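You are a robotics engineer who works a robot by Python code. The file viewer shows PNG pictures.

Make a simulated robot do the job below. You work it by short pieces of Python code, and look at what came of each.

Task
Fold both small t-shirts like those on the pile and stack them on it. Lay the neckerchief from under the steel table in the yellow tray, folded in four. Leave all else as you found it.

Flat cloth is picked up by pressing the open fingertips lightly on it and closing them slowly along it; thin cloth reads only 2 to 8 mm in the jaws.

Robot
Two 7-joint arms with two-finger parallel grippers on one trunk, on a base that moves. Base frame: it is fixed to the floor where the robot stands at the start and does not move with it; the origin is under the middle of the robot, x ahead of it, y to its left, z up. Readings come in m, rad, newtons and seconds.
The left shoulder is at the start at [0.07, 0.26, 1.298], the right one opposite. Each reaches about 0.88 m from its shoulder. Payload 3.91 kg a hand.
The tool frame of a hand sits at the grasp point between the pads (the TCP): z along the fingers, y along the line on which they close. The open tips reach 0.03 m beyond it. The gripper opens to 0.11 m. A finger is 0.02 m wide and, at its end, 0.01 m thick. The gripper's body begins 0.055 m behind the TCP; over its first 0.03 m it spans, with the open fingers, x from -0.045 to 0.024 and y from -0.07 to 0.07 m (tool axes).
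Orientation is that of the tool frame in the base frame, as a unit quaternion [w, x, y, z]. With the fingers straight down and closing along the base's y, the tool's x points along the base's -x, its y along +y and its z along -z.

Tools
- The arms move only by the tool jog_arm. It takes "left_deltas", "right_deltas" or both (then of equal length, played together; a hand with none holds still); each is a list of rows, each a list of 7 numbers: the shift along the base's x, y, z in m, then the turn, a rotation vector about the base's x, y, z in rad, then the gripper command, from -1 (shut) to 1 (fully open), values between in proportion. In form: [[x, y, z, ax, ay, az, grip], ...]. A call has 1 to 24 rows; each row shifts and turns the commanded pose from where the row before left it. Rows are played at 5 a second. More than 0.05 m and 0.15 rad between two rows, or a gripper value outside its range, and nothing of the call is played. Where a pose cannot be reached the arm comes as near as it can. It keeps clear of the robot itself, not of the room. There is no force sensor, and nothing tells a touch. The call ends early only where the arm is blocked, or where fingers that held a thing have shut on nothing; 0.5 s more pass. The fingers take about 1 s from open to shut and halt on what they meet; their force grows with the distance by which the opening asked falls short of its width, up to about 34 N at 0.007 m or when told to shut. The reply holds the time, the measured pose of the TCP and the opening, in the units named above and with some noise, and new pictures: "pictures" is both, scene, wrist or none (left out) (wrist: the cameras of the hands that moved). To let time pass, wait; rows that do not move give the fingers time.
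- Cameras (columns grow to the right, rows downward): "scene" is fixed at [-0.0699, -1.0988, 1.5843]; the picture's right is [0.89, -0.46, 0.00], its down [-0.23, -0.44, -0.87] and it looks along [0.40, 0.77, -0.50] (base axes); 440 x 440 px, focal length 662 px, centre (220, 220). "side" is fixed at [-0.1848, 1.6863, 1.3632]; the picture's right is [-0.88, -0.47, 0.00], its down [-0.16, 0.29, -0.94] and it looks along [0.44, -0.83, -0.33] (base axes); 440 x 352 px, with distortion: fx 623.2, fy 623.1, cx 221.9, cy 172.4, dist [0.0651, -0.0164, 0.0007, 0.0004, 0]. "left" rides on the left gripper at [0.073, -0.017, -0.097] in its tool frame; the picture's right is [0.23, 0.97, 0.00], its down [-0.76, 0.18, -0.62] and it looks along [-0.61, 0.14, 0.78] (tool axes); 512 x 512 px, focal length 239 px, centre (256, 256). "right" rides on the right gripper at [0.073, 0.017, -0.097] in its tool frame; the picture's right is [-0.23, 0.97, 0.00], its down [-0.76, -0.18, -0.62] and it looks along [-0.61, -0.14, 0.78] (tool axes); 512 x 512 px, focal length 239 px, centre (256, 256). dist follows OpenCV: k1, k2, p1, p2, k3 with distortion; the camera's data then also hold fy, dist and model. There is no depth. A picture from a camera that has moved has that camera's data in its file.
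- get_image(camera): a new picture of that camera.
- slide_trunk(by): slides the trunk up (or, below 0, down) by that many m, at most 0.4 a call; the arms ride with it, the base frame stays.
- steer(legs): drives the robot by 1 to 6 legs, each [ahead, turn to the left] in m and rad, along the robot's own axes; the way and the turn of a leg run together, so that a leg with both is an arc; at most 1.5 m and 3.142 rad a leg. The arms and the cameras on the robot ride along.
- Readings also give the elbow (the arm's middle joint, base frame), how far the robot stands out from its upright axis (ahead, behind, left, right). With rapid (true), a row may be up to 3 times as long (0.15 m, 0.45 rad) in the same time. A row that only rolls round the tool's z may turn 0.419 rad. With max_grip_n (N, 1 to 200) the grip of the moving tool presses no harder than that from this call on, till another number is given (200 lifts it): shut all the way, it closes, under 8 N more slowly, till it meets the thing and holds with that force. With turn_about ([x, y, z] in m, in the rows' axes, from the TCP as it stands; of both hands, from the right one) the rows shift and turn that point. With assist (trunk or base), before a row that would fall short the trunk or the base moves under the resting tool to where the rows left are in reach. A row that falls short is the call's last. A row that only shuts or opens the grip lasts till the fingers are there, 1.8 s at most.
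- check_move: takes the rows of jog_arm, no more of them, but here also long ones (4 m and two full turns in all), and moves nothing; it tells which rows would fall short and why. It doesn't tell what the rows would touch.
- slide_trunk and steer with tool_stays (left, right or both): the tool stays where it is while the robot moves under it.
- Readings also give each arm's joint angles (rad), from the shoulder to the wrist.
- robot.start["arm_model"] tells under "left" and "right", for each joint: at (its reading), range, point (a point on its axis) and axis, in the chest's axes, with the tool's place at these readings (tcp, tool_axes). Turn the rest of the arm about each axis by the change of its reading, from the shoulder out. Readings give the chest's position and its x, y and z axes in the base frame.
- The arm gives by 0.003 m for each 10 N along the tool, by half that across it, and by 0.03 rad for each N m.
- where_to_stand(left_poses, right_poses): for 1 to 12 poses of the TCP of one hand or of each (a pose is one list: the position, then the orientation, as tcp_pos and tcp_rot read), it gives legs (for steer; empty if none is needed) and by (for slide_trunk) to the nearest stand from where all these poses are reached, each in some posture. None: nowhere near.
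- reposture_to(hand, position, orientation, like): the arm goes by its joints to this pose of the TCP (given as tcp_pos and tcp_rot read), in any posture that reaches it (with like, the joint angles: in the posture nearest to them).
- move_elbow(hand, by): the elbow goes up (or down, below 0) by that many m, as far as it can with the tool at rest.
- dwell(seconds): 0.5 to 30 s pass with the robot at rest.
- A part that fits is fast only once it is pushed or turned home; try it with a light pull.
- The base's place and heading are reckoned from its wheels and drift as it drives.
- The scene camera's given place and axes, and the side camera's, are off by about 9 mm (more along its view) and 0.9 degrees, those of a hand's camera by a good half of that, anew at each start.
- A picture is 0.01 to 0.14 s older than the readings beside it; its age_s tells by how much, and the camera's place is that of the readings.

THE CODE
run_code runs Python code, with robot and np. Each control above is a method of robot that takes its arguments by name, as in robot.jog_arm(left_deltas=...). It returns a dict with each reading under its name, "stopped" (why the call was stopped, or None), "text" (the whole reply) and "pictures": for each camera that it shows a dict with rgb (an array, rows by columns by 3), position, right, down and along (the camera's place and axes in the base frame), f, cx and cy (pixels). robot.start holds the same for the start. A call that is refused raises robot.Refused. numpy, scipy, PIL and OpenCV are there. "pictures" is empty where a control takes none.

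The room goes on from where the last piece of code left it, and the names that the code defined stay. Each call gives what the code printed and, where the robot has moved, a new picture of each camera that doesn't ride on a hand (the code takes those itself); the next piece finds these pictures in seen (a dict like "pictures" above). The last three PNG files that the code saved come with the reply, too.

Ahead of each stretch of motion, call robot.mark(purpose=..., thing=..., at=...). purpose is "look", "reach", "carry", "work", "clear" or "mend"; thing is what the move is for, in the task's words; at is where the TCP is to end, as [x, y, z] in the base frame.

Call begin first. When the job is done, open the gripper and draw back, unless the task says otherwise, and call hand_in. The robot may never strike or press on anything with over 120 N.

Request:
begin()

```text
The code runs in /workdir/runs/start0.
t: 0.0
left_tcp_pos: [0.5135, 0.3705, 1.1609]
left_tcp_rot: [0.0, 0.0, 1.0, 0.0]
left_grip_width: 0.11
left_joint angles: [-0.883, 2.402, 0.874, 1.794, -1.274, 0.435, 2.515]
left_elbow: [0.311, 0.498, 1.47]
right_tcp_pos: [0.4546, -0.0396, 1.1011]
right_tcp_rot: [-0.001, -0.001, 1.0, -0.001]
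right_grip_width: 0.11
right_joint angles: [2.281, -0.079, -2.351, 1.927, -0.585, 0.424, -2.784]
right_elbow: [0.369, -0.208, 1.526]
trunk travel left (down, up): [-0.808, 0.132]
robot x, y, heading: [0.0005, 0.0054, -0.003]
stands out: [0.57, 0.28, 0.58, 0.32]
chest position: [0.0003, 0.0002, 1.2977]
chest axes: [[1.0, 0.0, -0.0002], [0.0, 1.0, -0.0002], [0.0002, 0.0002, 1.0]]
at 0 s; pictures: scene, side
```

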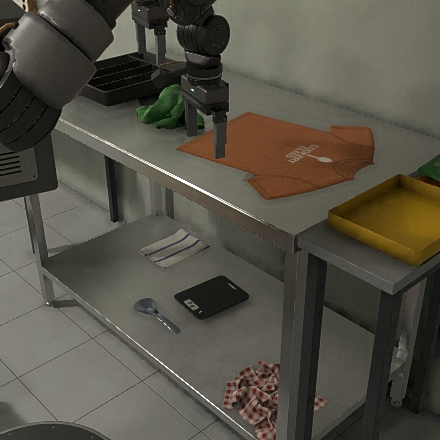

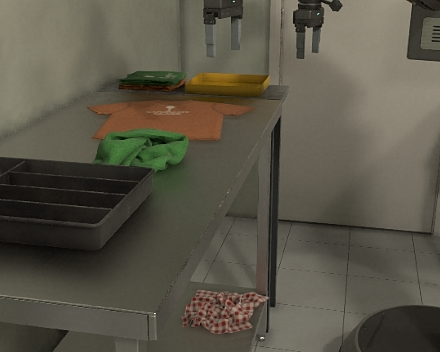

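```python
from PIL import Image
import cv2, json
print(robot.start.keys())
for k,v in robot.start.items():
    if k not in('pictures',): print(k, v)
def sv(p,name,s=2):
    im=Image.fromarray(p['rgb']); im=im.resize((int(im.width*s),int(im.height*s)),Image.LANCZOS); im.save(name)
P={}
for c in ['scene','side','left','right']:
    r=robot.get_image(camera=c)
    P[c]=r['pictures'][c]
    print(c,{k:v for k,v in P[c].items() if k!='rgb'})
sv(P['left'],'l.png');sv(P['right'],'r.png');sv(P['scene'],'s.png',3)
```

```text
dict_keys(['stopped', 'text', 't', 'left_tcp_pos', 'left_tcp_rot', 'left_grip_width', 'left_joint angles', 'left_elbow', 'right_tcp_pos', 'right_tcp_rot', 'right_grip_width', 'right_joint angles', 'right_elbow', 'trunk travel left (down, up)', 'robot x, y, heading', 'stands out', 'chest position', 'chest axes', 'pictures', 'arm_model'])
stopped None
text t: 0.0
left_tcp_pos: [0.5135, 0.3705, 1.1609]
left_tcp_rot: [0.0, 0.0, 1.0, 0.0]
left_grip_width: 0.11
left_joint angles: [-0.883, 2.402, 0.874, 1.794, -1.274, 0.435, 2.515]
left_elbow: [0.311, 0.498, 1.47]
right_tcp_pos: [0.4546, -0.0396, 1.1011]
right_tcp_rot: [-0.001, -0.001, 1.0, -0.001]
right_grip_width: 0.11
right_joint angles: [2.281, -0.079, -2.351, 1.927, -0.585, 0.424, -2.784]
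right_elbow: [0.369, -0.208, 1.526]
trunk travel left (down, up): [-0.808, 0.132]
robot x, y, heading: [0.0005, 0.0054, -0.003]
stands out: [0.57, 0.28, 0.58, 0.32]
chest position: [0.0003, 0.0002, 1.2977]
chest axes: [[1.0, 0.0, -0.0002], [0.0, 1.0, -0.0002], [0.0002, 0.0002, 1.0]]
t 0.0
left_tcp_pos [0.5135, 0.3705, 1.1609]
left_tcp_rot [0.0, 0.0, 1.0, 0.0]
left_grip_width 0.11
left_joint angles [-0.883, 2.402, 0.874, 1.794, -1.274, 0.435, 2.515]
left_elbow [0.311, 0.498, 1.47]
right_tcp_pos [0.4546, -0.0396, 1.1011]
right_tcp_rot [-0.001, -0.001, 1.0, -0.001]
right_grip_width 0.11
right_joint angles [2.281, -0.079, -2.351, 1.927, -0.585, 0.424, -2.784]
right_elbow [0.369, -0.208, 1.526]
trunk travel left (down, up) [-0.808, 0.132]
robot x, y, heading [0.0005, 0.0054, -0.003]
stands out [0.57, 0.28, 0.58, 0.32]
chest position [0.0003, 0.0002, 1.2977]
chest axes [[1.0, 0.0, -0.0002], [0.0, 1.0, -0.0002], [0.0002, 0.0002, 1.0]]
arm_model {'left': {'at': [-0.88244, 2.40192, 0.87511, 1.79437, -1.27339, 0.43441, 2.51484], 'range': [[-1.15192, 2.96706], [-0.40143, 2.56563], [-2.56563, 2.56563], [0.03491, 2.51327], [-1.46608, 1.46608], [-2.00713, 2.00713], [-3.00197, 3.00197]], 'point': [[0.0697, 0.1876, 0.0001], [0.0697, 0.2599, 0.0001], [0.1345, 0.3365, 0.0534], [0.3106, 0.4974, 0.1726], [0.4866, 0.3509, 0.1239], [0.513, 0.3701, 0.0536], [0.513, 0.3701, -0.0014]], 'axis': [[0.0, -1.0, -0.0002], [0.6354, 0.0001, -0.7722], [-0.5703, -0.674, -0.4695], [0.1541, 0.4736, -0.8672], [-0.735, -0.5316, -0.4209], [-0.5861, 0.8102, 0.0003], [0.0001, -0.0003, 1.0]], 'slides': [False, False, False, False, False, False, False], 'tcp': [0.513, 0.3701, -0.1364], 'tool_axes': [[-1.0, 0.0004, 0.0001], [0.0004, 1.0, 0.0003], [-0.0001, 0.0003, -1.0]]}, 'right': {'at': [2.28045, -0.07889, -2.35166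, 1.92667, -0.58416, 0.42464, -2.78415], 'range': [[-1.15192, 2.96706], [-0.40143, 2.56563], [-2.56563, 2.56563], [0.03491, 2.51327], [-1.46608, 1.46608], [-2.00713, 2.00713], [-3.00197, 3.00197]], 'point': [[0.0697, -0.188, 0.0001], [0.0697, -0.2604, 0.0], [0.1556, -0.2514, 0.0738], [0.3688, -0.2086, 0.2282], [0.4247, -0.051, 0.0643], [0.4544, -0.0398, -0.0064], [0.4543, -0.0399, -0.0614]], 'axis': [[0.0, -1.0, -0.0002], [0.6517, 0.0001, -0.7585], [0.7561, 0.0788, 0.6496], [-0.505, 0.7016, 0.5027], [0.8538, 0.3206, 0.4103], [-0.3514, 0.9362, -0.0002], [-0.0017, -0.0009, -1.0]], 'slides': [False, False, False, False, False, False, False], 'tcp': [0.4541, -0.04, -0.1964], 'tool_axes': [[-1.0, -0.0016, 0.0017], [-0.0016, 1.0, -0.0009], [-0.0017, -0.0009, -1.0]]}}
scene {'position': array([-0.0699, -1.0988,  1.5843]), 'right': array([ 0.8854, -0.4648,  0.    ]), 'down': array([-0.233 , -0.4438, -0.8653]), 'along': array([ 0.4022,  0.7662, -0.5012]), 'f': 661.6, 'cx': 220.0, 'cy': 220.0, 'age_s': 0.042}
side {'position': array([-0.1848,  1.6863,  1.3632]), 'right': array([-0.8833, -0.4688,  0.    ]), 'down': array([-0.1553,  0.2925, -0.9436]), 'along': array([ 0.4424, -0.8334, -0.3312]), 'f': 623.2, 'cx': 221.9, 'cy': 172.4, 'fy': 623.1, 'dist': array([ 0.0651, -0.0164,  0.0007,  0.0004,  0.    ]), 'model': 'radial', 'age_s': 0.035}
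left {'position': array([0.4407, 0.3539, 1.2583]), 'right': array([-2.260e-01,  9.741e-01, -2.000e-04]), 'down': array([0.7622, 0.177 , 0.6227]), 'along': array([ 0.6067,  0.1405, -0.7825]), 'f': 238.8, 'cx': 256.0, 'cy': 256.0, 'age_s': 0.052}
right {'position': array([ 0.3806, -0.0222,  1.198 ]), 'right': array([ 0.2264,  0.974 , -0.0019]), 'down': array([ 0.7631, -0.1762,  0.6218]), 'along': array([ 0.6054, -0.1424, -0.7831]), 'f': 238.8, 'cx': 256.0, 'cy': 256.0, 'age_s': 0.037}
at 0 s; pictures: l.png, r.png, s.png
```

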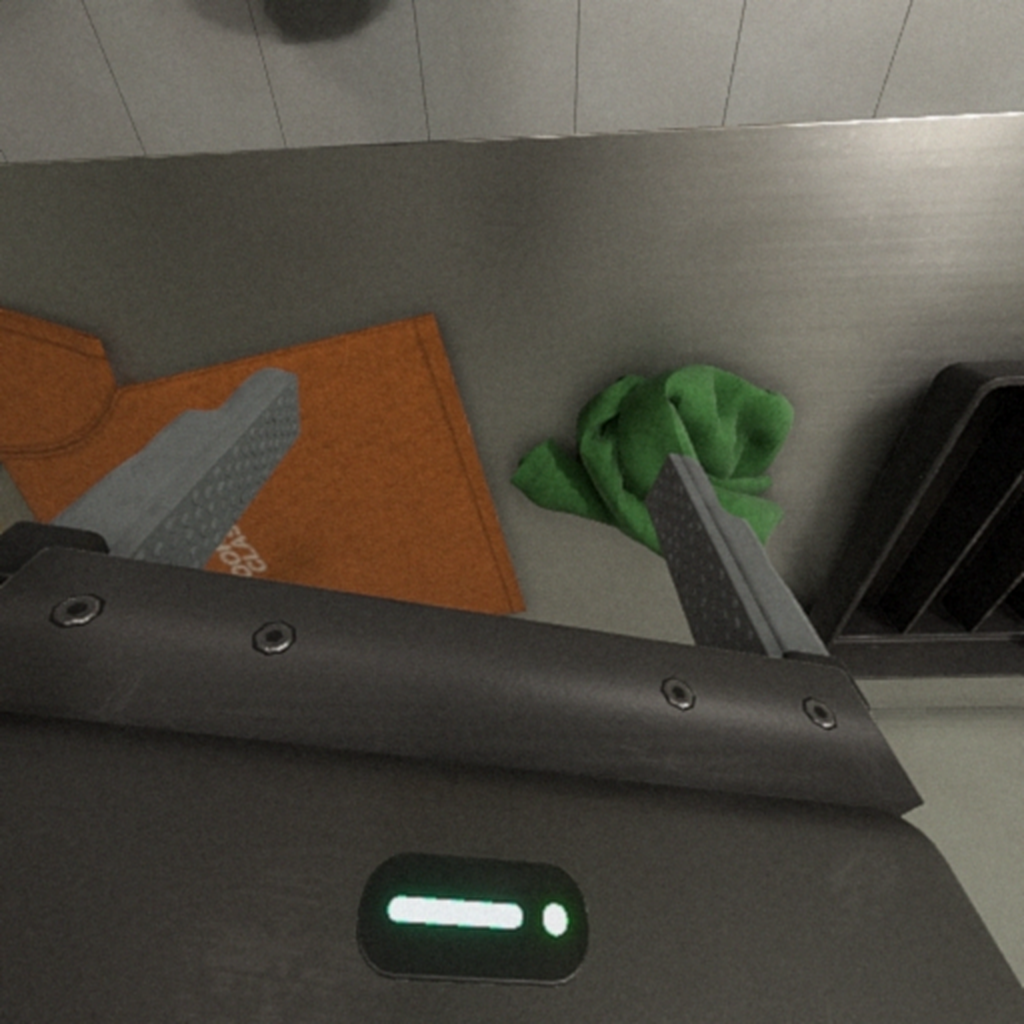

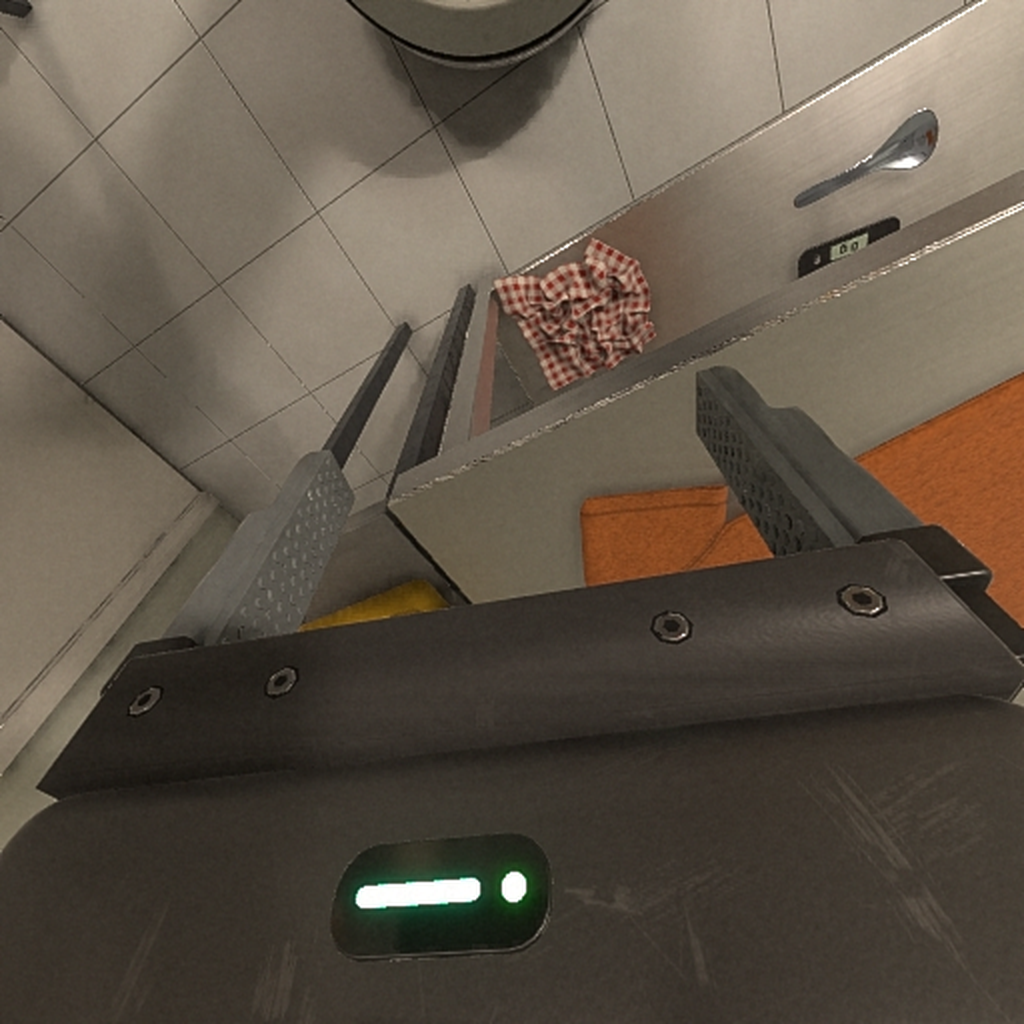

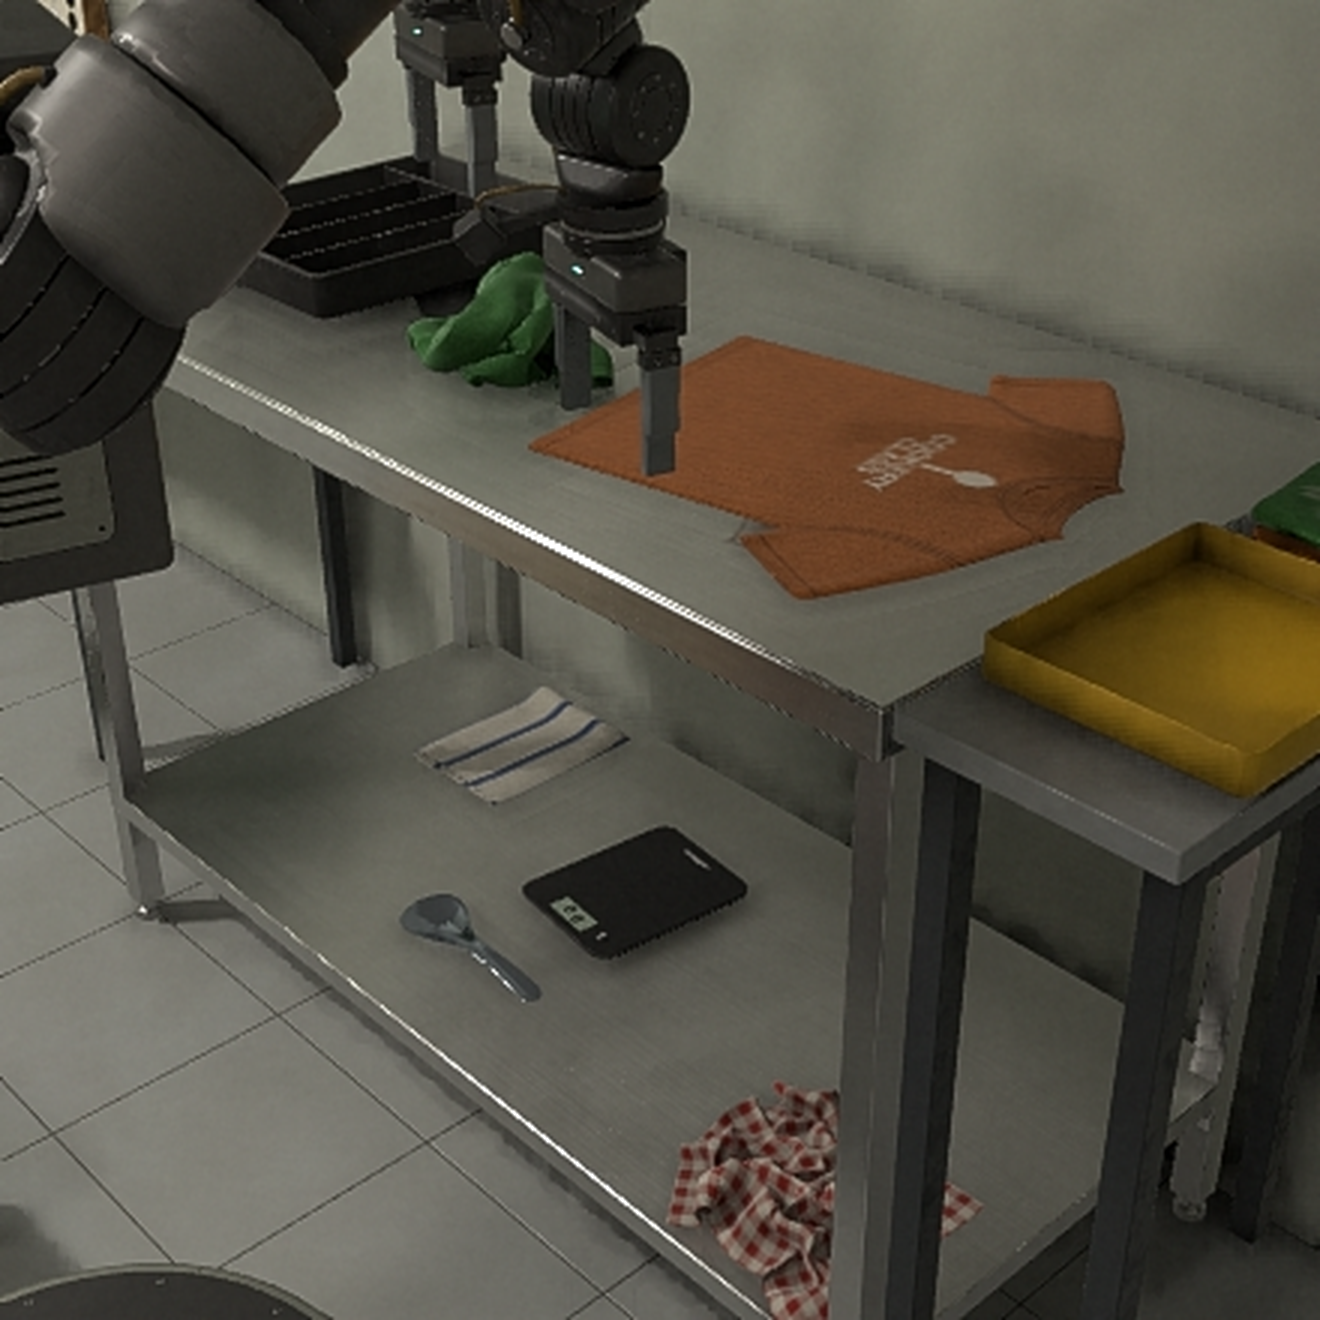

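```python
def crop(p,box,name,s=4):
    im=Image.fromarray(p['rgb']).crop(box); im=im.resize((int(im.width*s),int(im.height*s)),Image.BICUBIC); im.save(name)
def avg(c,n=8):
    ps=[robot.get_image(camera=c)['pictures'][c] for i in range(n)]
    p=dict(ps[-1]); p['rgb']=np.clip(np.mean([q['rgb'].astype(float) for q in ps],0),0,255).astype(np.uint8); return p
P['side']=avg('side');P['scene']=avg('scene')
sv(P['side'],'a.png',3)
crop(P['side'],(100,55,220,115),'b.png',10)
crop(P['scene'],(360,130,440,210),'c.png',10)
```

```text
at 0 s; pictures: a.png, b.png, c.png
```

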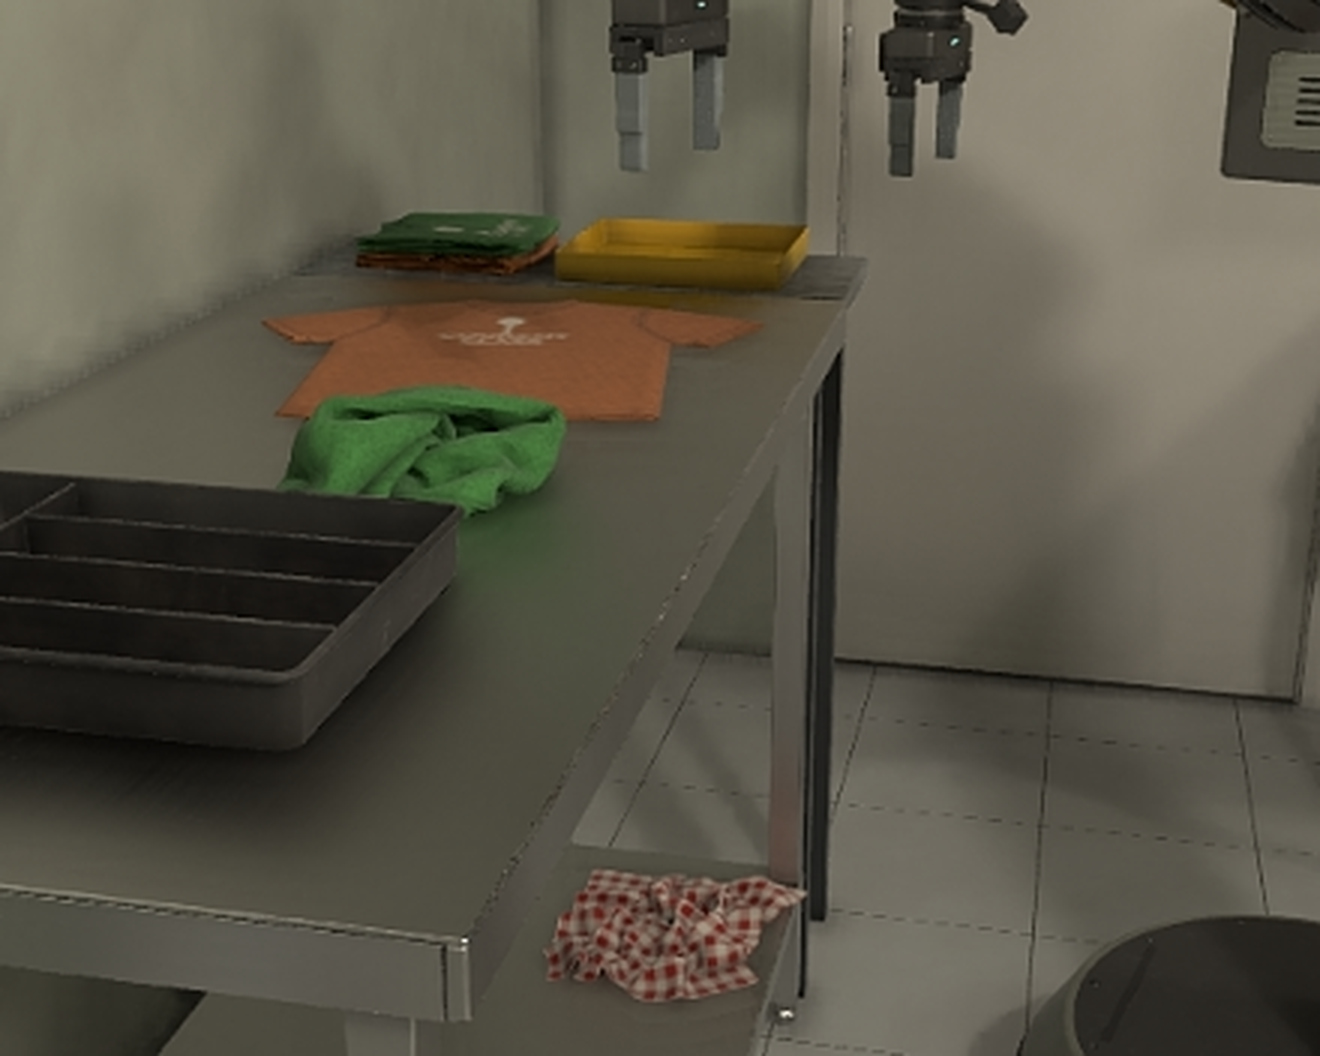

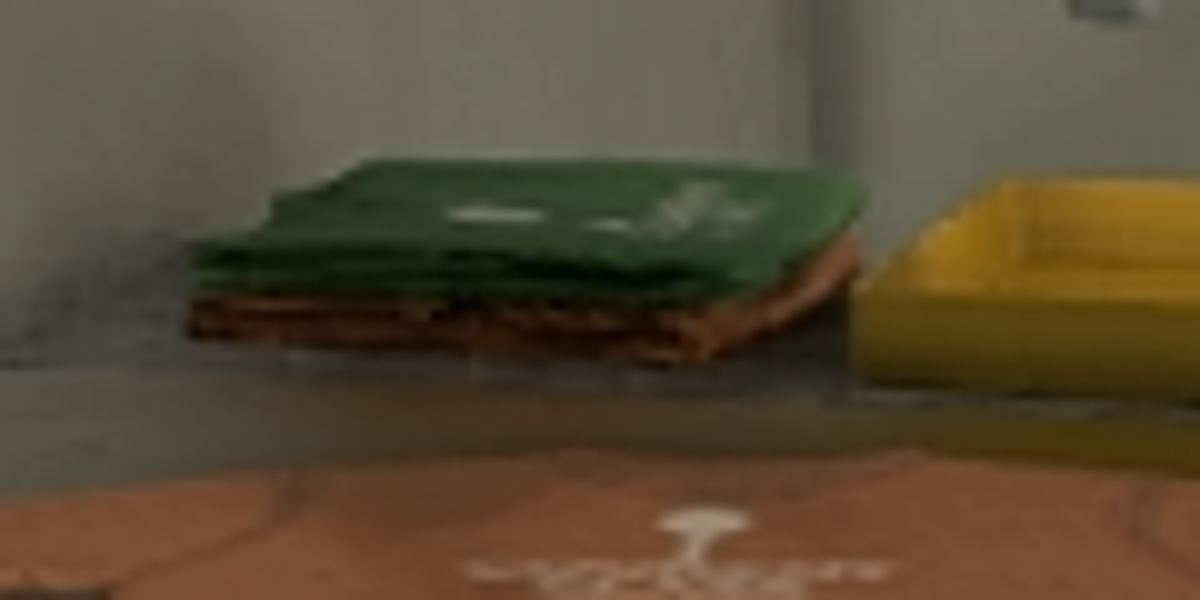

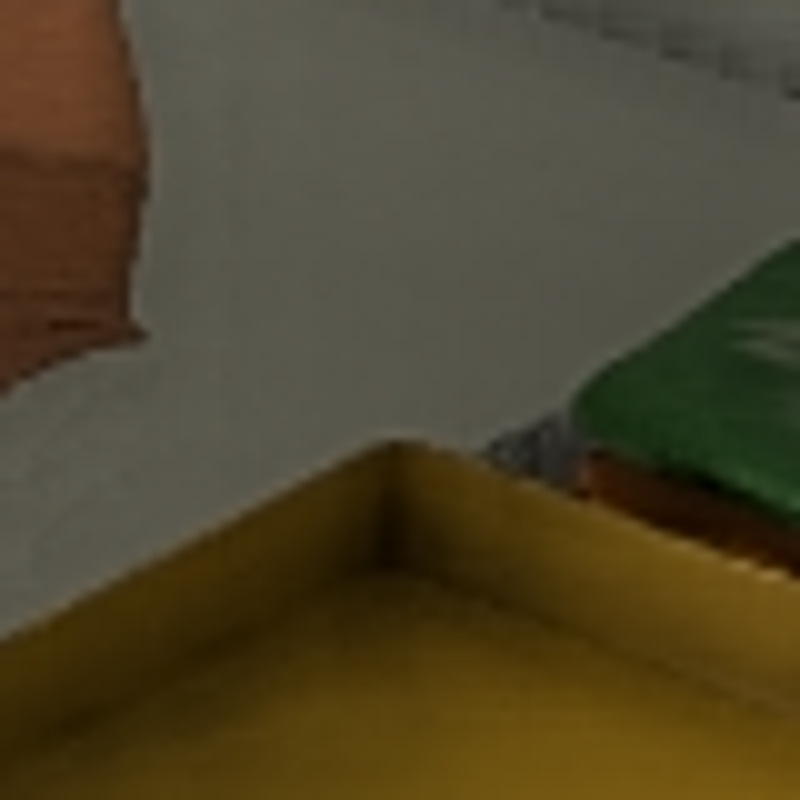

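```python
def ray(p,u,v):
    x=(u-p['cx'])/p['f']; y=(v-p['cy'])/p.get('fy',p['f'])
    if 'dist' in p:
        x,y=cv2.undistortPoints(np.array([[[x,y]]],float),np.eye(3),np.array(p['dist']))[0,0]
    d=p['along']+x*p['right']+y*p['down']; return np.array(p['position']),d/np.linalg.norm(d)
def onz(p,u,v,z):
    o,d=ray(p,u,v); return o+d*(z-o[2])/d[2]
def proj(p,X):
    X=np.asarray(X,float)-p['position']; z=X@p['along']; x=X@p['right']/z; y=X@p['down']/z
    if 'dist' in p:
        k1,k2,p1,p2,k3=p['dist']; r2=x*x+y*y; s=1+k1*r2+k2*r2**2+k3*r2**3
        x,y=x*s+2*p1*x*y+p2*(r2+2*x*x), y*s+p1*(r2+2*y*y)+2*p2*x*y
    return np.stack([p['cx']+p['f']*x,p['cy']+p.get('fy',p['f'])*y],-1),z
def tri(obs):
    A=np.zeros((3,3));b=np.zeros(3);R=[]
    for p,u,v in obs:
        o,d=ray(p,u,v);M=np.eye(3)-np.outer(d,d);A+=M;b+=M@o;R.append((o,M))
    X=np.linalg.solve(A,b); return X.round(4),[round(float(np.linalg.norm(M@(X-o))),4) for o,M in R]
S,D,L,R=P['scene'],P['side'],P['left'],P['right']
print('hem near',tri([(S,529/3,446/3),(D,660/3,419/3),(L,433/2,313/2)]))
print('hem far',tri([(S,745/3,336/3),(D,276/3,414/3),(L,526/2,610/2)]))
print('sleeve near top',tri([(S,803/3,599/3),(D,763/3,324/3),(R,582/2,500/2)]))
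print('sleeve near bot',tri([(S,740/3,538/3),(D,706/3,347/3),(R,727/2,486/2),(L,100/2,338/2)]))
print('sleeve far top',tri([(S,1112/3,381/3),(D,262/3,322/3)]))
print('sleeve far bot',tri([(S,992/3,376/3),(D,295/3,342/3)]))
print('table corner',tri([(S,886/3,709/3),(D,845/3,302/3),(R,388/2,503/2)]))
print('tray near-left top',tri([(S,986/3,634/3),(D,781/3,260/3)]))
print('tray far-left top',tri([(S,1198/3,522/3),(D,556/3,251/3)]))
print('tray near-right top',tri([(S,1250/3,757/3),(D,809/3,227/3)]))
print('kerchief corner',tri([(S,669/3,1223/3),(D,757/3,982/3),(R,592/2,238/2)]))
print('kerchief corner',tri([(S,982/3,1208/3),(D,592/3,871/3),(R,555/2,390/2)]))
```

```text
hem near (array([0.5492, 0.3185, 0.9045]), [0.0042, 0.0042, 0.0041])
hem far (array([0.8453, 0.4633, 0.9046]), [0.0076, 0.0049, 0.0028])
sleeve near top (array([ 0.6089, -0.0243,  0.9071]), [0.0052, 0.0058, 0.0044])
sleeve near bot (array([0.6209, 0.0853, 0.9058]), [0.0055, 0.0058, 0.0028, 0.0033])
sleeve far top (array([1.0762, 0.2007, 0.9059]), [0.0043, 0.0043])
sleeve far bot (array([0.9861, 0.2592, 0.9074]), [0.005, 0.005])
table corner (array([ 0.5819, -0.1742,  0.9021]), [0.0047, 0.0066, 0.0055])
tray near-left top (array([ 0.6591, -0.1811,  0.9424]), [0.0049, 0.0049])
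tray far-left top (array([ 0.9046, -0.1084,  0.94  ]), [0.0071, 0.0071])
tray near-right top (array([ 0.7116, -0.3767,  0.9418]), [0.0054, 0.0054])
kerchief corner (array([0.5576, 0.0813, 0.2058]), [0.0016, 0.0028, 0.0031])
kerchief corner (array([ 0.8313, -0.0359,  0.2058]), [0.0044, 0.0025, 0.0045])
at 0 s; pictures: none, as the robot has not moved
```

```python
from PIL import ImageDraw
def top(p,z,xr,yr,res=0.0015,name=None,grid=0.1,F=None,gain=1.0):
    # up = +x, left=+y (optionally in frame F=(origin,yaw))
    xs=np.arange(xr[1],xr[0],-res); ys=np.arange(yr[1],yr[0],-res)
    X,Y=np.meshgrid(xs,ys,indexing='ij')
    if F is not None:
        (ox,oy),a=F; X,Y=ox+np.cos(a)*X-np.sin(a)*Y, oy+np.sin(a)*X+np.cos(a)*Y
    uv,dz=proj(p,np.stack([X,Y,np.full_like(X,z)],-1))
    uv[dz<0.02]=-100
    im=cv2.remap(p['rgb'],(uv[...,0]-0.5).astype(np.float32),(uv[...,1]-0.5).astype(np.float32),cv2.INTER_CUBIC)
    im=np.clip(im.astype(float)*gain,0,255).astype(np.uint8)
    im=Image.fromarray(im)
    if grid:
        d=ImageDraw.Draw(im,'RGBA')
        for x in np.arange(np.ceil(xr[0]/grid)*grid,xr[1],grid):
            r=(xr[1]-x)/res; d.line([(0,r),(im.width,r)],fill=(0,255,255,70)); d.text((2,r-11),'%.2f'%x,fill=(255,255,0))
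        for y in np.arange(np.ceil(yr[0]/grid)*grid,yr[1],grid):
            c=(yr[1]-y)/res; d.line([(c,0),(c,im.height)],fill=(0,255,255,70)); d.text((c+2,2),'%.2f'%y,fill=(255,255,0))
    if name: im.save(name)
    return im
top(S,0.903,(0.1,1.4),(-0.6,1.2),name='a.png',gain=1.3)
top(D,0.903,(0.1,1.4),(-0.6,1.2),name='b.png',gain=1.3)
top(L,0.903,(0.1,1.4),(-0.6,1.2),name='c.png')
```

```text
at 0 s; pictures: a.png, b.png, c.png
```

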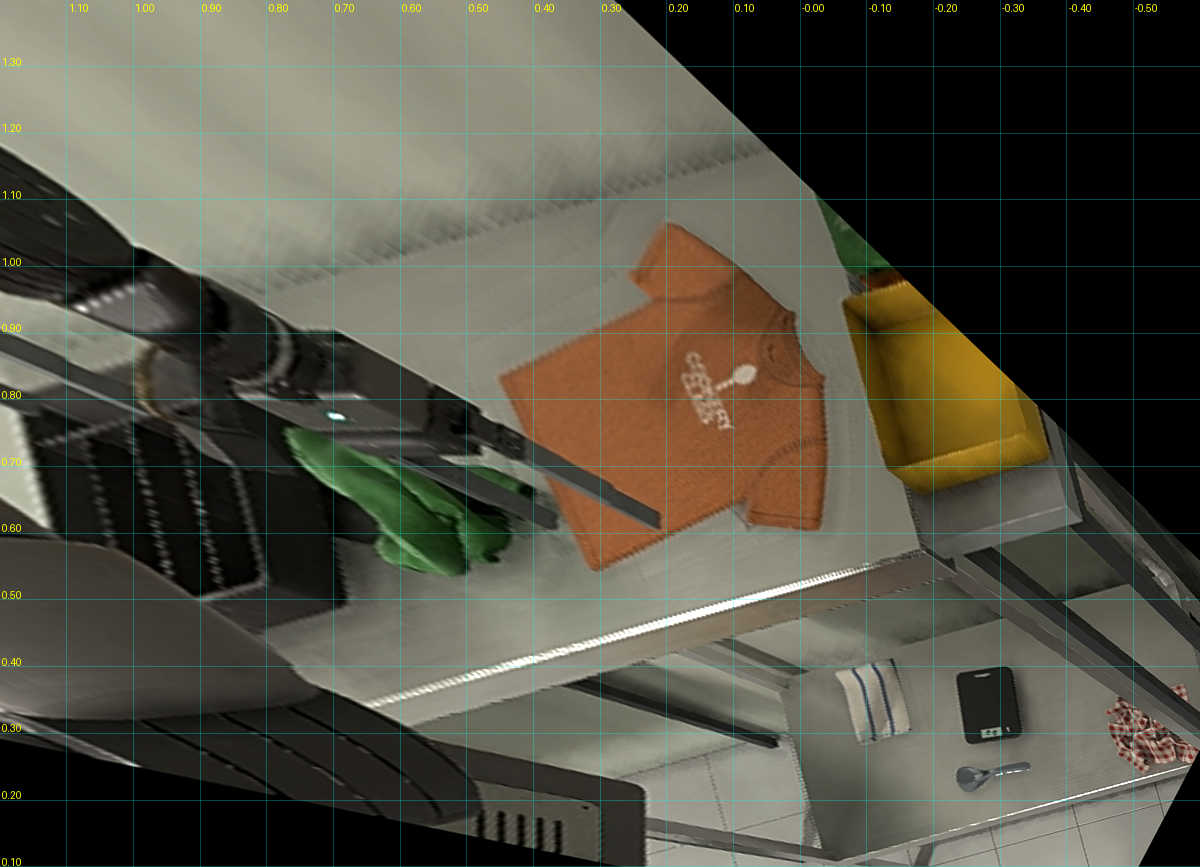

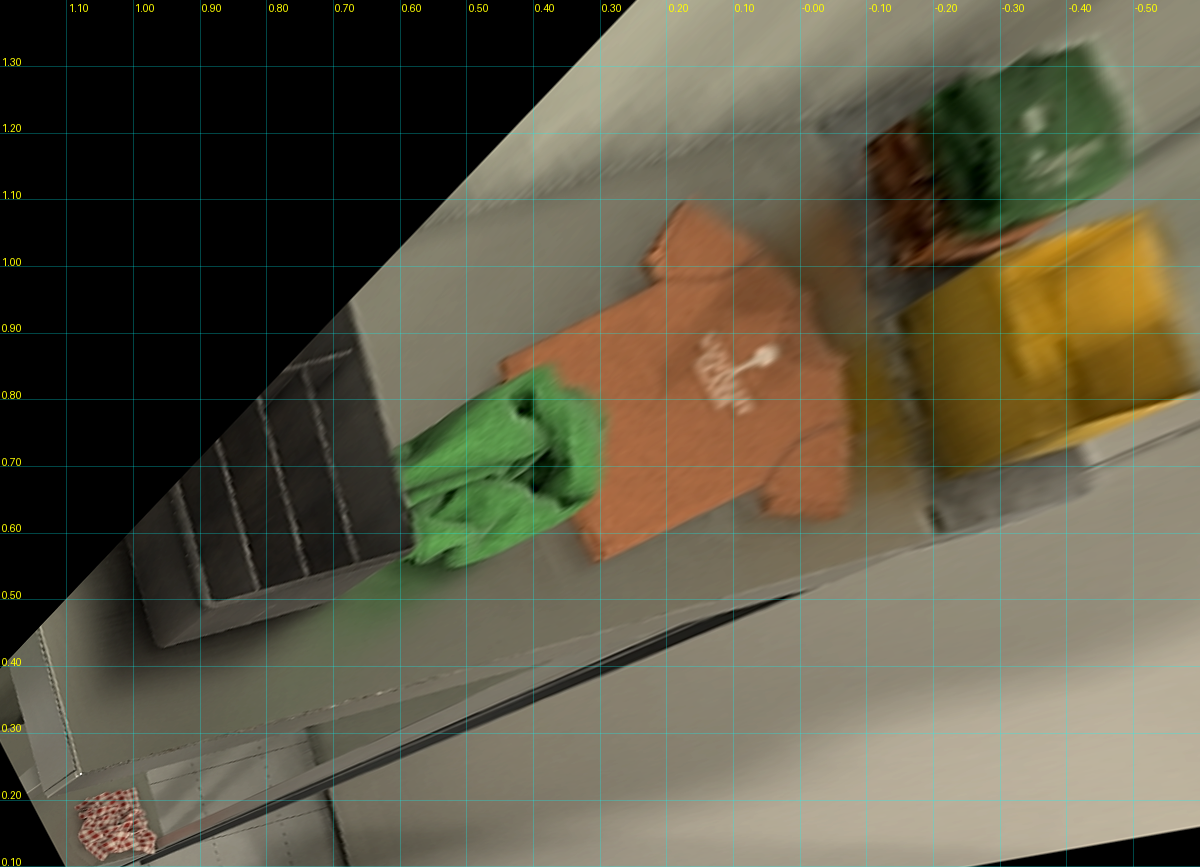

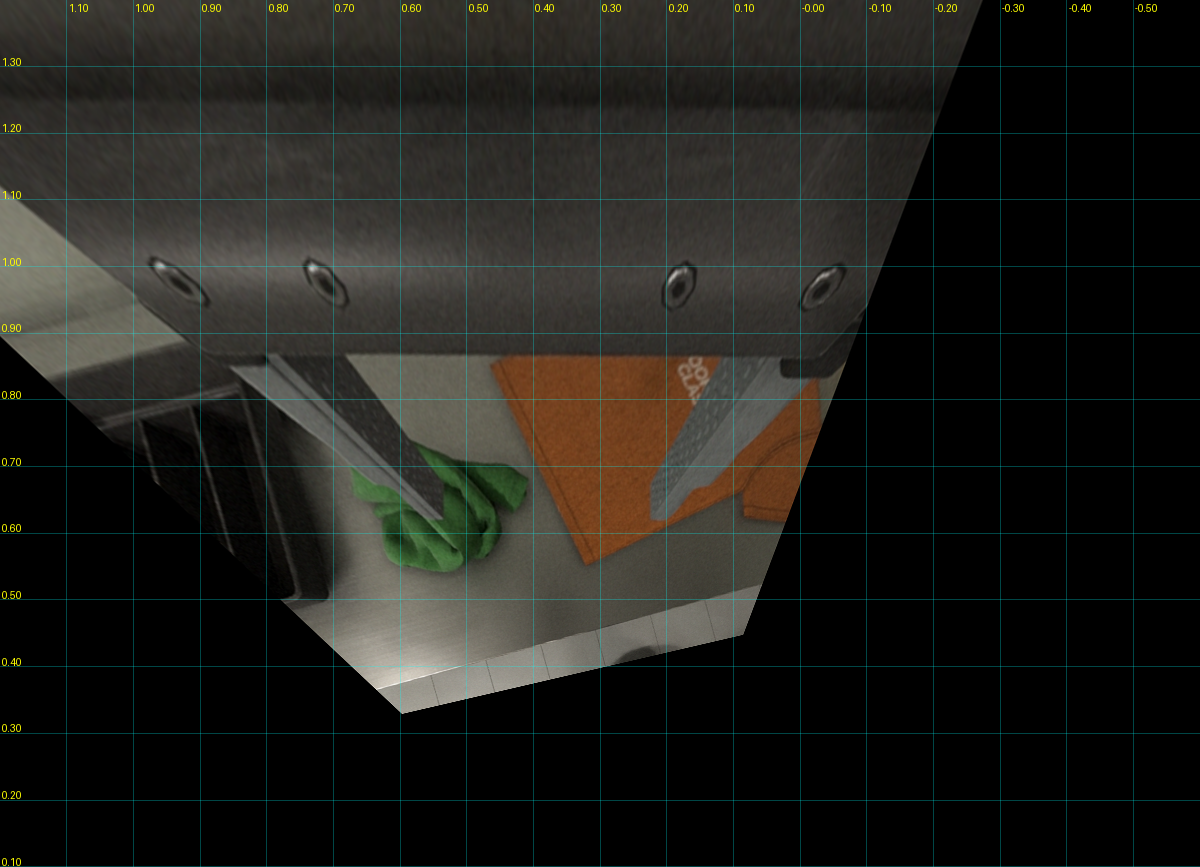

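```python
import time
from scipy.spatial.transform import Rotation as Rot
print('door line',onz(D,835/3,660/3,0),onz(D,1297/3,702/3,0),onz(D,675/3,648/3,0))
print('R door',onz(R,0,316/2,0),onz(R,200/2,490/2,0),onz(R,240/2,520/2,0))
print('table left front',onz(D,470/3,938/3,0.903))
e=[onz(L,u/2,v/2,0.903) for u,v in[(0,163),(430,141),(1020,112)]]+[onz(R,u/2,v/2,0.903) for u,v in [(388,503),(700,352),(1020,205)]]
print(np.round(e,4))
e=np.array(e); k=np.polyfit(e[:,1],e[:,0],1); print(k,np.arctan(-k[0]))
print('shelf edge',[onz(R,u/2,v/2,0.2).round(3) for u,v in[(520,272),(632,202),(782,112),(965,3)]])
print('base edge', [onz(R,u/2,v/2,z).round(3) for u,v in[(470,68)] for z in (0.05,0.1,0.2,0.3)])
print('legs R',[onz(R,u/2,v/2,0).round(3) for u,v in[(470,287),(407,325)]])
print('base top',[onz(D,u/3,v/3,z).round(3) for u,v in[(1230,917),(1062,1020)] for z in (0.2,0.3,0.35)])
print('base top S',[onz(S,u/3,v/3,z).round(3) for u,v in[(130,1262),(330,1318)] for z in (0.2,0.3,0.35)])
```

```text
door line [ 1.00076276 -1.19932112  0.        ] [ 0.23787383 -1.40830778  0.        ] [ 1.28120042e+00 -1.11176940e+00  2.22044605e-16]
R door [ 0.43785958 -1.31038003  0.        ] [ 1.00487362 -1.16117042  0.        ] [ 1.14020688 -1.10911952  0.        ]
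table left front [0.23893057 1.07663222 0.903     ]
[[ 0.5246  0.0572  0.903 ]
 [ 0.4557  0.3078  0.903 ]
 [ 0.3666  0.634   0.903 ]
 [ 0.5783 -0.1678  0.903 ]
 [ 0.5111  0.067   0.903 ]
 [ 0.4692  0.2285  0.903 ]]
[-0.26383699  0.53377537] 0.2579587197077124
shelf edge [array([ 0.586, -0.056,  0.2  ]), array([0.521, 0.16 , 0.2  ]), array([0.453, 0.403, 0.2  ]), array([0.385, 0.646, 0.2  ])]
base edge [array([ 0.276, -0.076,  0.05 ]), array([ 0.281, -0.074,  0.1  ]), array([ 0.29 , -0.069,  0.2  ]), array([ 0.299, -0.065,  0.3  ])]
legs R [array([ 0.632, -0.184,  0.   ]), array([ 0.68 , -0.358,  0.   ])]
base top [array([ 0.133, -0.31 ,  0.2  ]), array([ 0.106, -0.139,  0.3  ]), array([ 0.092, -0.053,  0.35 ]), array([ 0.245, -0.018,  0.2  ]), array([0.208, 0.129, 0.3  ]), array([0.189, 0.202, 0.35 ])]
base top S [array([0.102, 0.271, 0.2  ]), array([0.09 , 0.172, 0.3  ]), array([0.084, 0.123, 0.35 ]), array([0.242, 0.124, 0.2  ]), array([0.22 , 0.036, 0.3  ]), array([ 0.208, -0.008,  0.35 ])]
at 0 s; pictures: none, as the robot has not moved
```

```python
from scipy.optimize import least_squares
AM=robot.start['arm_model']
def fk(h,q,full=False):
    m=AM[h]; Rm=np.eye(3); t=np.zeros(3); pts=[]
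    for i in range(7):
        ax=np.array(m['axis'][i]);ax=ax/np.linalg.norm(ax); p=np.array(m['point'][i])
        pts.append(Rm@p+t)
        Ri=Rot.from_rotvec(ax*(q[i]-m['at'][i])).as_matrix()
        t=Rm@(p-Ri@p)+t; Rm=Rm@Ri
    pos=Rm@np.array(m['tcp'])+t; Rt=Rm@np.array(m['tool_axes']).T
    return (pos,Rt,np.array(pts)) if full else (pos,Rt)
def ik(h,pos,Rt,q0=None,margin=0.05):
    m=AM[h]; rg=np.array(m['range']); q0=np.array(m['at']) if q0 is None else np.array(q0)
    q0=np.clip(q0,rg[:,0]+margin+1e-4,rg[:,1]-margin-1e-4)
    def f(q):
        p,r=fk(h,q); return np.r_[p-pos,0.2*Rot.from_matrix(r@Rt.T).as_rotvec(),0.001*(q-q0)]
    s=least_squares(f,q0,bounds=(rg[:,0]+margin,rg[:,1]-margin),max_nfev=60)
    return s.x,np.linalg.norm(s.fun[:6])
R0=np.diag([-1.,1,-1])
def ori(yaw=0,tilt=0,az=None):
    # fingers down, turned by yaw about z; then leaned so that the tips point toward azimuth az by tilt
    az=yaw if az is None else az
    return Rot.from_rotvec(tilt*np.array([np.sin(az),-np.cos(az),0])).as_matrix()@Rot.from_rotvec([0,0,yaw]).as_matrix()@R0
for zc in (1.1,1.2,1.3):
  for tilt in (0,0.35,0.7,1.0):
    ok=[]
    for x in np.arange(0.3,1.0,0.02):
        q,e=ik('right',np.array([x,-0.2,0.93-zc]),ori(0,tilt))
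        if e<0.002: ok.append(x)
    print(zc,tilt,np.round([min(ok),max(ok)],2) if ok else None)
O=np.array([0.579,-0.172]);A=0.262
FT=(O,A)
top(S,0.903,(-0.1,0.7),(-0.35,1.0),res=0.0012,name='a.png',gain=1.3,F=FT)
top(D,0.945,(0.2,0.7),(-0.35,0.2),res=0.001,name='b.png',gain=1.6,F=FT)
top(R,0.205,(-0.1,0.7),(-0.35,1.0),res=0.0012,name='c.png',gain=1.,F=FT)
```

```text
1.1 0 [0.36 0.4 ]
1.1 0.35 [0.44 0.46]
1.1 0.7 [0.5  0.54]
1.1 1.0 [0.52 0.6 ]
1.2 0 [0.36 0.38]
1.2 0.35 [0.42 0.46]
1.2 0.7 [0.46 0.54]
1.2 1.0 [0.54 0.58]
1.3 0 [0.3  0.36]
1.3 0.35 [0.36 0.44]
1.3 0.7 [0.44 0.5 ]
1.3 1.0 [0.52 0.54]
at 0 s; pictures: a.png, b.png, c.png
```

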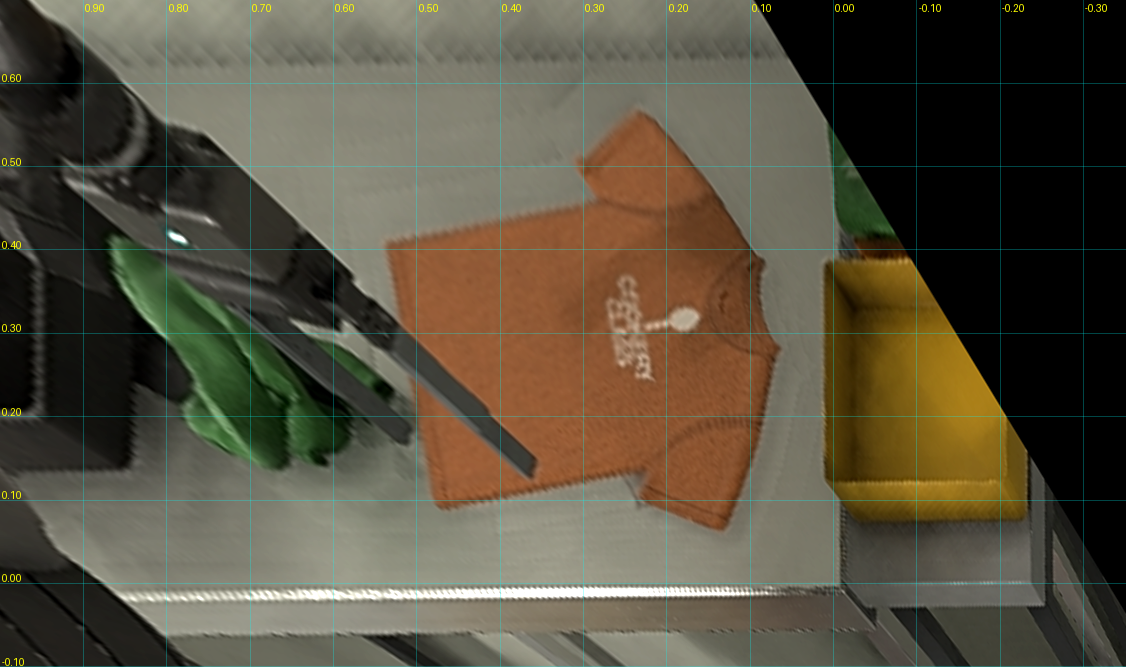

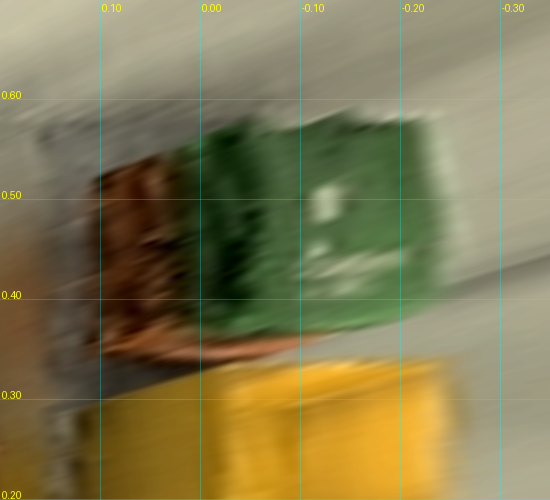

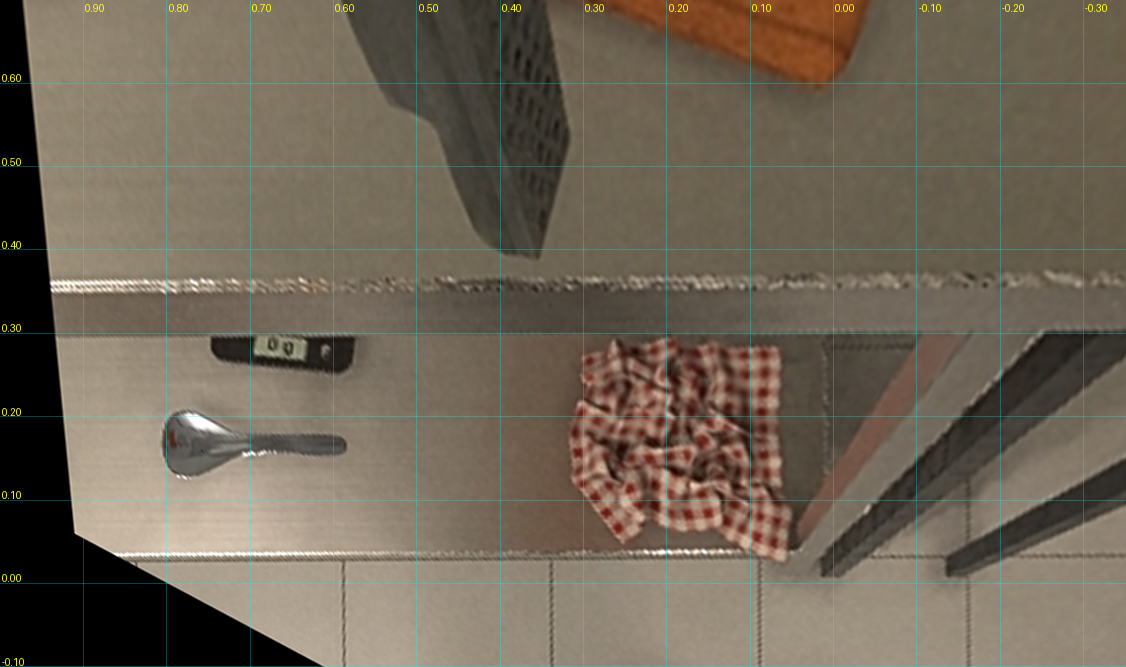

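```python
for x in (0.4,0.5,0.6,0.7):
    q,e=ik('right',np.array([x,-0.2,0.93-1.2]),ori(0,0)); print(x,q.round(2),e, fk('right',q)[0].round(4))
for dx in (0.1,0.2,0.25,0.3):
    r=robot.check_move(right_deltas=[[dx,-0.16,-0.17,0,0,0,1]]); print(dx,r['text'])
```

```text
0.4 [ 2.15  0.26 -2.52  2.3  -0.66 -0.   -2.95] 0.002392160320274901 [ 0.3992 -0.1992 -0.2699]
0.5 [ 2.12  0.19 -2.52  2.   -0.7   0.14 -2.95] 0.03563624566849071 [ 0.4878 -0.1879 -0.2684]
0.6 [ 2.05  0.14 -2.52  1.7  -0.71  0.24 -2.95] 0.07103204595779011 [ 0.5742 -0.1777 -0.2673]
0.7 [ 1.96  0.12 -2.52  1.37 -0.67  0.33 -2.95] 0.10800123719540362 [ 0.6596 -0.17   -0.2658]
0.1 right hand would fall short: row 1 (row 1: joint 3, 7 at its end (1 is at the shoulder); short by 0.124 m and 0.0 rad; another posture of the arm reaches the last pose; with assist the robot looks for a place from which the rows are in reach)
0.2 right hand would fall short: row 1 (row 1: joint 3, 7 at its end (1 is at the shoulder); short by 0.192 m and 0.0 rad; another posture of the arm reaches the last pose; with assist the robot looks for a place from which the rows are in reach)
0.25 right hand would fall short: row 1 (row 1: joint 3, 7 at its end (1 is at the shoulder); short by 0.229 m and 0.0 rad; another posture of the arm reaches the last pose; with assist the robot looks for a place from which the rows are in reach)
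0.3 right hand would fall short: row 1 (row 1: joint 3, 7 at its end (1 is at the shoulder); short by 0.268 m and 0.0 rad; the last pose is in reach with the trunk moved by -0.1 m; with assist the robot looks for a place from which the rows are in reach)
at 0 s; pictures: scene, side
```

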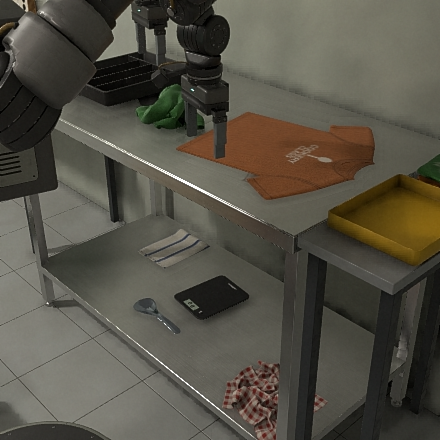

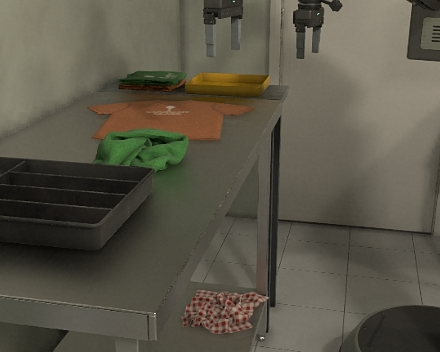

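```python
def rodr(ax,a):
    K=np.array([[0,-ax[2],ax[1]],[ax[2],0,-ax[0]],[-ax[1],ax[0],0]]); return np.eye(3)+np.sin(a)*K+(1-np.cos(a))*K@K
MM={}
for h in('left','right'):
    m=AM[h]; ax=np.array(m['axis']); ax/=np.linalg.norm(ax,axis=1)[:,None]
    U,_,Vt=np.linalg.svd(np.array(m['tool_axes']).T)
    MM[h]=dict(ax=ax,pt=np.array(m['point']),at=np.array(m['at']),tcp=np.array(m['tcp']),R=U@Vt,rg=np.array(m['range']))
def fkj(h,q):
    m=MM[h]; Rm=np.eye(3); t=np.zeros(3); pts=np.zeros((7,3)); axs=np.zeros((7,3))
    for i in range(7):
        p=m['pt'][i]; pts[i]=Rm@p+t; axs[i]=Rm@m['ax'][i]
        Ri=rodr(m['ax'][i],q[i]-m['at'][i]); t=Rm@(p-Ri@p)+t; Rm=Rm@Ri
    pos=Rm@m['tcp']+t
    J=np.vstack([np.cross(axs,pos-pts).T,0.25*axs.T])
    return pos,Rm@m['R'],J,pts
def logR(M): return cv2.Rodrigues(M)[0].ravel()
def ik(h,pos,Rt,q0,margin=0.03,it=60,center=0.0):
    rg=MM[h]['rg']; lo,hi=rg[:,0]+margin,rg[:,1]-margin; q=np.clip(np.array(q0,float),lo,hi); mid=(lo+hi)/2; half=(hi-lo)/2
    for k in range(it):
        p,r,J,pts=fkj(h,q); e=np.r_[pos-p,0.25*logR(Rt@r.T)]; n=np.linalg.norm(e)
        if n<2e-4 and (center==0 or k>it-15): break
        if n>0.1: e*=0.1/n
        free=np.ones(7,bool)
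        for _ in range(3):
            Jf=J*free; Ji=Jf.T@np.linalg.inv(Jf@Jf.T+1e-4*np.eye(6)); dq=Ji@e
            if center and k<it-15:
                g=-center*((q-mid)/half)**5/half*free; dq=dq+g-Ji@(Jf@g)
            bad=((q<=lo+1e-9)&(dq<0))|((q>=hi-1e-9)&(dq>0))
            if not bad.any(): break
            free&=~bad
        q=np.clip(q+np.clip(dq,-0.4,0.4),lo,hi)
    p,r,J,pts=fkj(h,q); return q,np.linalg.norm(np.r_[pos-p,0.25*logR(Rt@r.T)])
def marg(h,q):
    rg=MM[h]['rg']; return float(np.min(np.minimum(q-rg[:,0],rg[:,1]-q)))
rng=np.random.default_rng(0)
def sols(h,pos,Rt,n=30):
    out=[];rg=MM[h]['rg']
    for i in range(n):
        q,e=ik(h,pos,Rt,rng.uniform(rg[:,0],rg[:,1]),it=70,center=0.5)
        if e<1e-3 and not any(np.abs(q-o).max()<0.35 for o in out): out.append(q)
    return sorted(out,key=lambda q:-marg(h,q))
t0=time.time()
for h,y in(('right',-0.2),('left',0.2)):
  for yaw in (0,1.57,-1.57,3.14):
    for q in sols(h,np.array([0.55,y,0.93-1.25]),ori(yaw,0)):
        print(h,yaw,q.round(2),round(marg(h,q),2),'elbow',fkj(h,q)[3][3].round(2))
print(time.time()-t0)
```

```text
right 0 [ 1.7   0.4  -2.02  1.61 -1.17  0.11  2.78] 0.23 elbow [ 0.43 -0.38  0.03]
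right 1.57 [ 1.74  0.38 -2.1   1.62 -1.1   0.14  1.23] 0.37 elbow [ 0.43 -0.38  0.05]
right -1.57 [ 1.75  0.38 -2.11  1.62 -1.09  0.14 -1.91] 0.38 elbow [ 0.43 -0.38  0.05]
right 3.14 [ 1.74  0.38 -2.1   1.62 -1.1   0.14 -0.34] 0.37 elbow [ 0.43 -0.38  0.05]
left 0 [ 1.7   0.4  -2.02  1.61 -1.17  0.11  2.77] 0.23 elbow [0.43 0.38 0.03]
left 1.57 [ 1.75  0.38 -2.11  1.62 -1.09  0.14 -1.91] 0.38 elbow [0.43 0.38 0.05]
left -1.57 [ 1.74  0.38 -2.1   1.62 -1.1   0.14  1.23] 0.37 elbow [0.43 0.38 0.05]
left 3.14 [ 1.74  0.38 -2.1   1.62 -1.1   0.14 -0.34] 0.37 elbow [0.43 0.38 0.05]
2.73183012008667
at 0 s; pictures: none, as the robot has not moved
```

```python
qn=np.array([1.74,0.38,-2.1,1.62,-1.1,0.14,-0.34])
for zt in (0.93,1.15,1.35):
 for zc in (1.15,1.3,1.42):
  s=''
  for tilt in (0,0.35,0.7,1.0):
    ok=[];q=qn
    for x in np.arange(0.25,1.0,0.025):
        q2,e=ik('right',np.array([x,-0.2,zt-zc]),ori(np.pi,tilt,0),q,it=40,center=0.3)
        if e<0.001: ok.append(x);q=q2
    s+=' tilt%.2f %s'%(tilt,np.round([min(ok),max(ok)],2) if ok else None)
  print(zt,zc,s)
```

```text
0.93 1.15  tilt0.00 [0.38 0.7 ] tilt0.35 [0.43 0.78] tilt0.70 [0.48 0.85] tilt1.00 [0.53 0.9 ]
0.93 1.3  tilt0.00 [0.3 0.7] tilt0.35 [0.35 0.78] tilt0.70 [0.45 0.83] tilt1.00 [0.35 0.85]
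0.93 1.42  tilt0.00 [0.25 0.65] tilt0.35 [0.3  0.73] tilt0.70 [0.25 0.78] tilt1.00 [0.33 0.78]
1.15 1.15  tilt0.00 [0.3  0.63] tilt0.35 [0.38 0.75] tilt0.70 [0.45 0.83] tilt1.00 [0.5 0.9]
1.15 1.3  tilt0.00 [0.35 0.68] tilt0.35 [0.43 0.78] tilt0.70 [0.5  0.85] tilt1.00 [0.53 0.9 ]
1.15 1.42  tilt0.00 [0.35 0.7 ] tilt0.35 [0.43 0.78] tilt0.70 [0.48 0.85] tilt1.00 [0.55 0.88]
1.35 1.15  tilt0.00 None tilt0.35 [0.43 0.6 ] tilt0.70 [0.4  0.73] tilt1.00 [0.4  0.83]
1.35 1.3  tilt0.00 [0.25 0.6 ] tilt0.35 [0.33 0.73] tilt0.70 [0.43 0.83] tilt1.00 [0.48 0.88]
1.35 1.42  tilt0.00 [0.35 0.65] tilt0.35 [0.4  0.78] tilt0.70 [0.48 0.85] tilt1.00 [0.53 0.9 ]
at 0 s; pictures: none, as the robot has not moved
```

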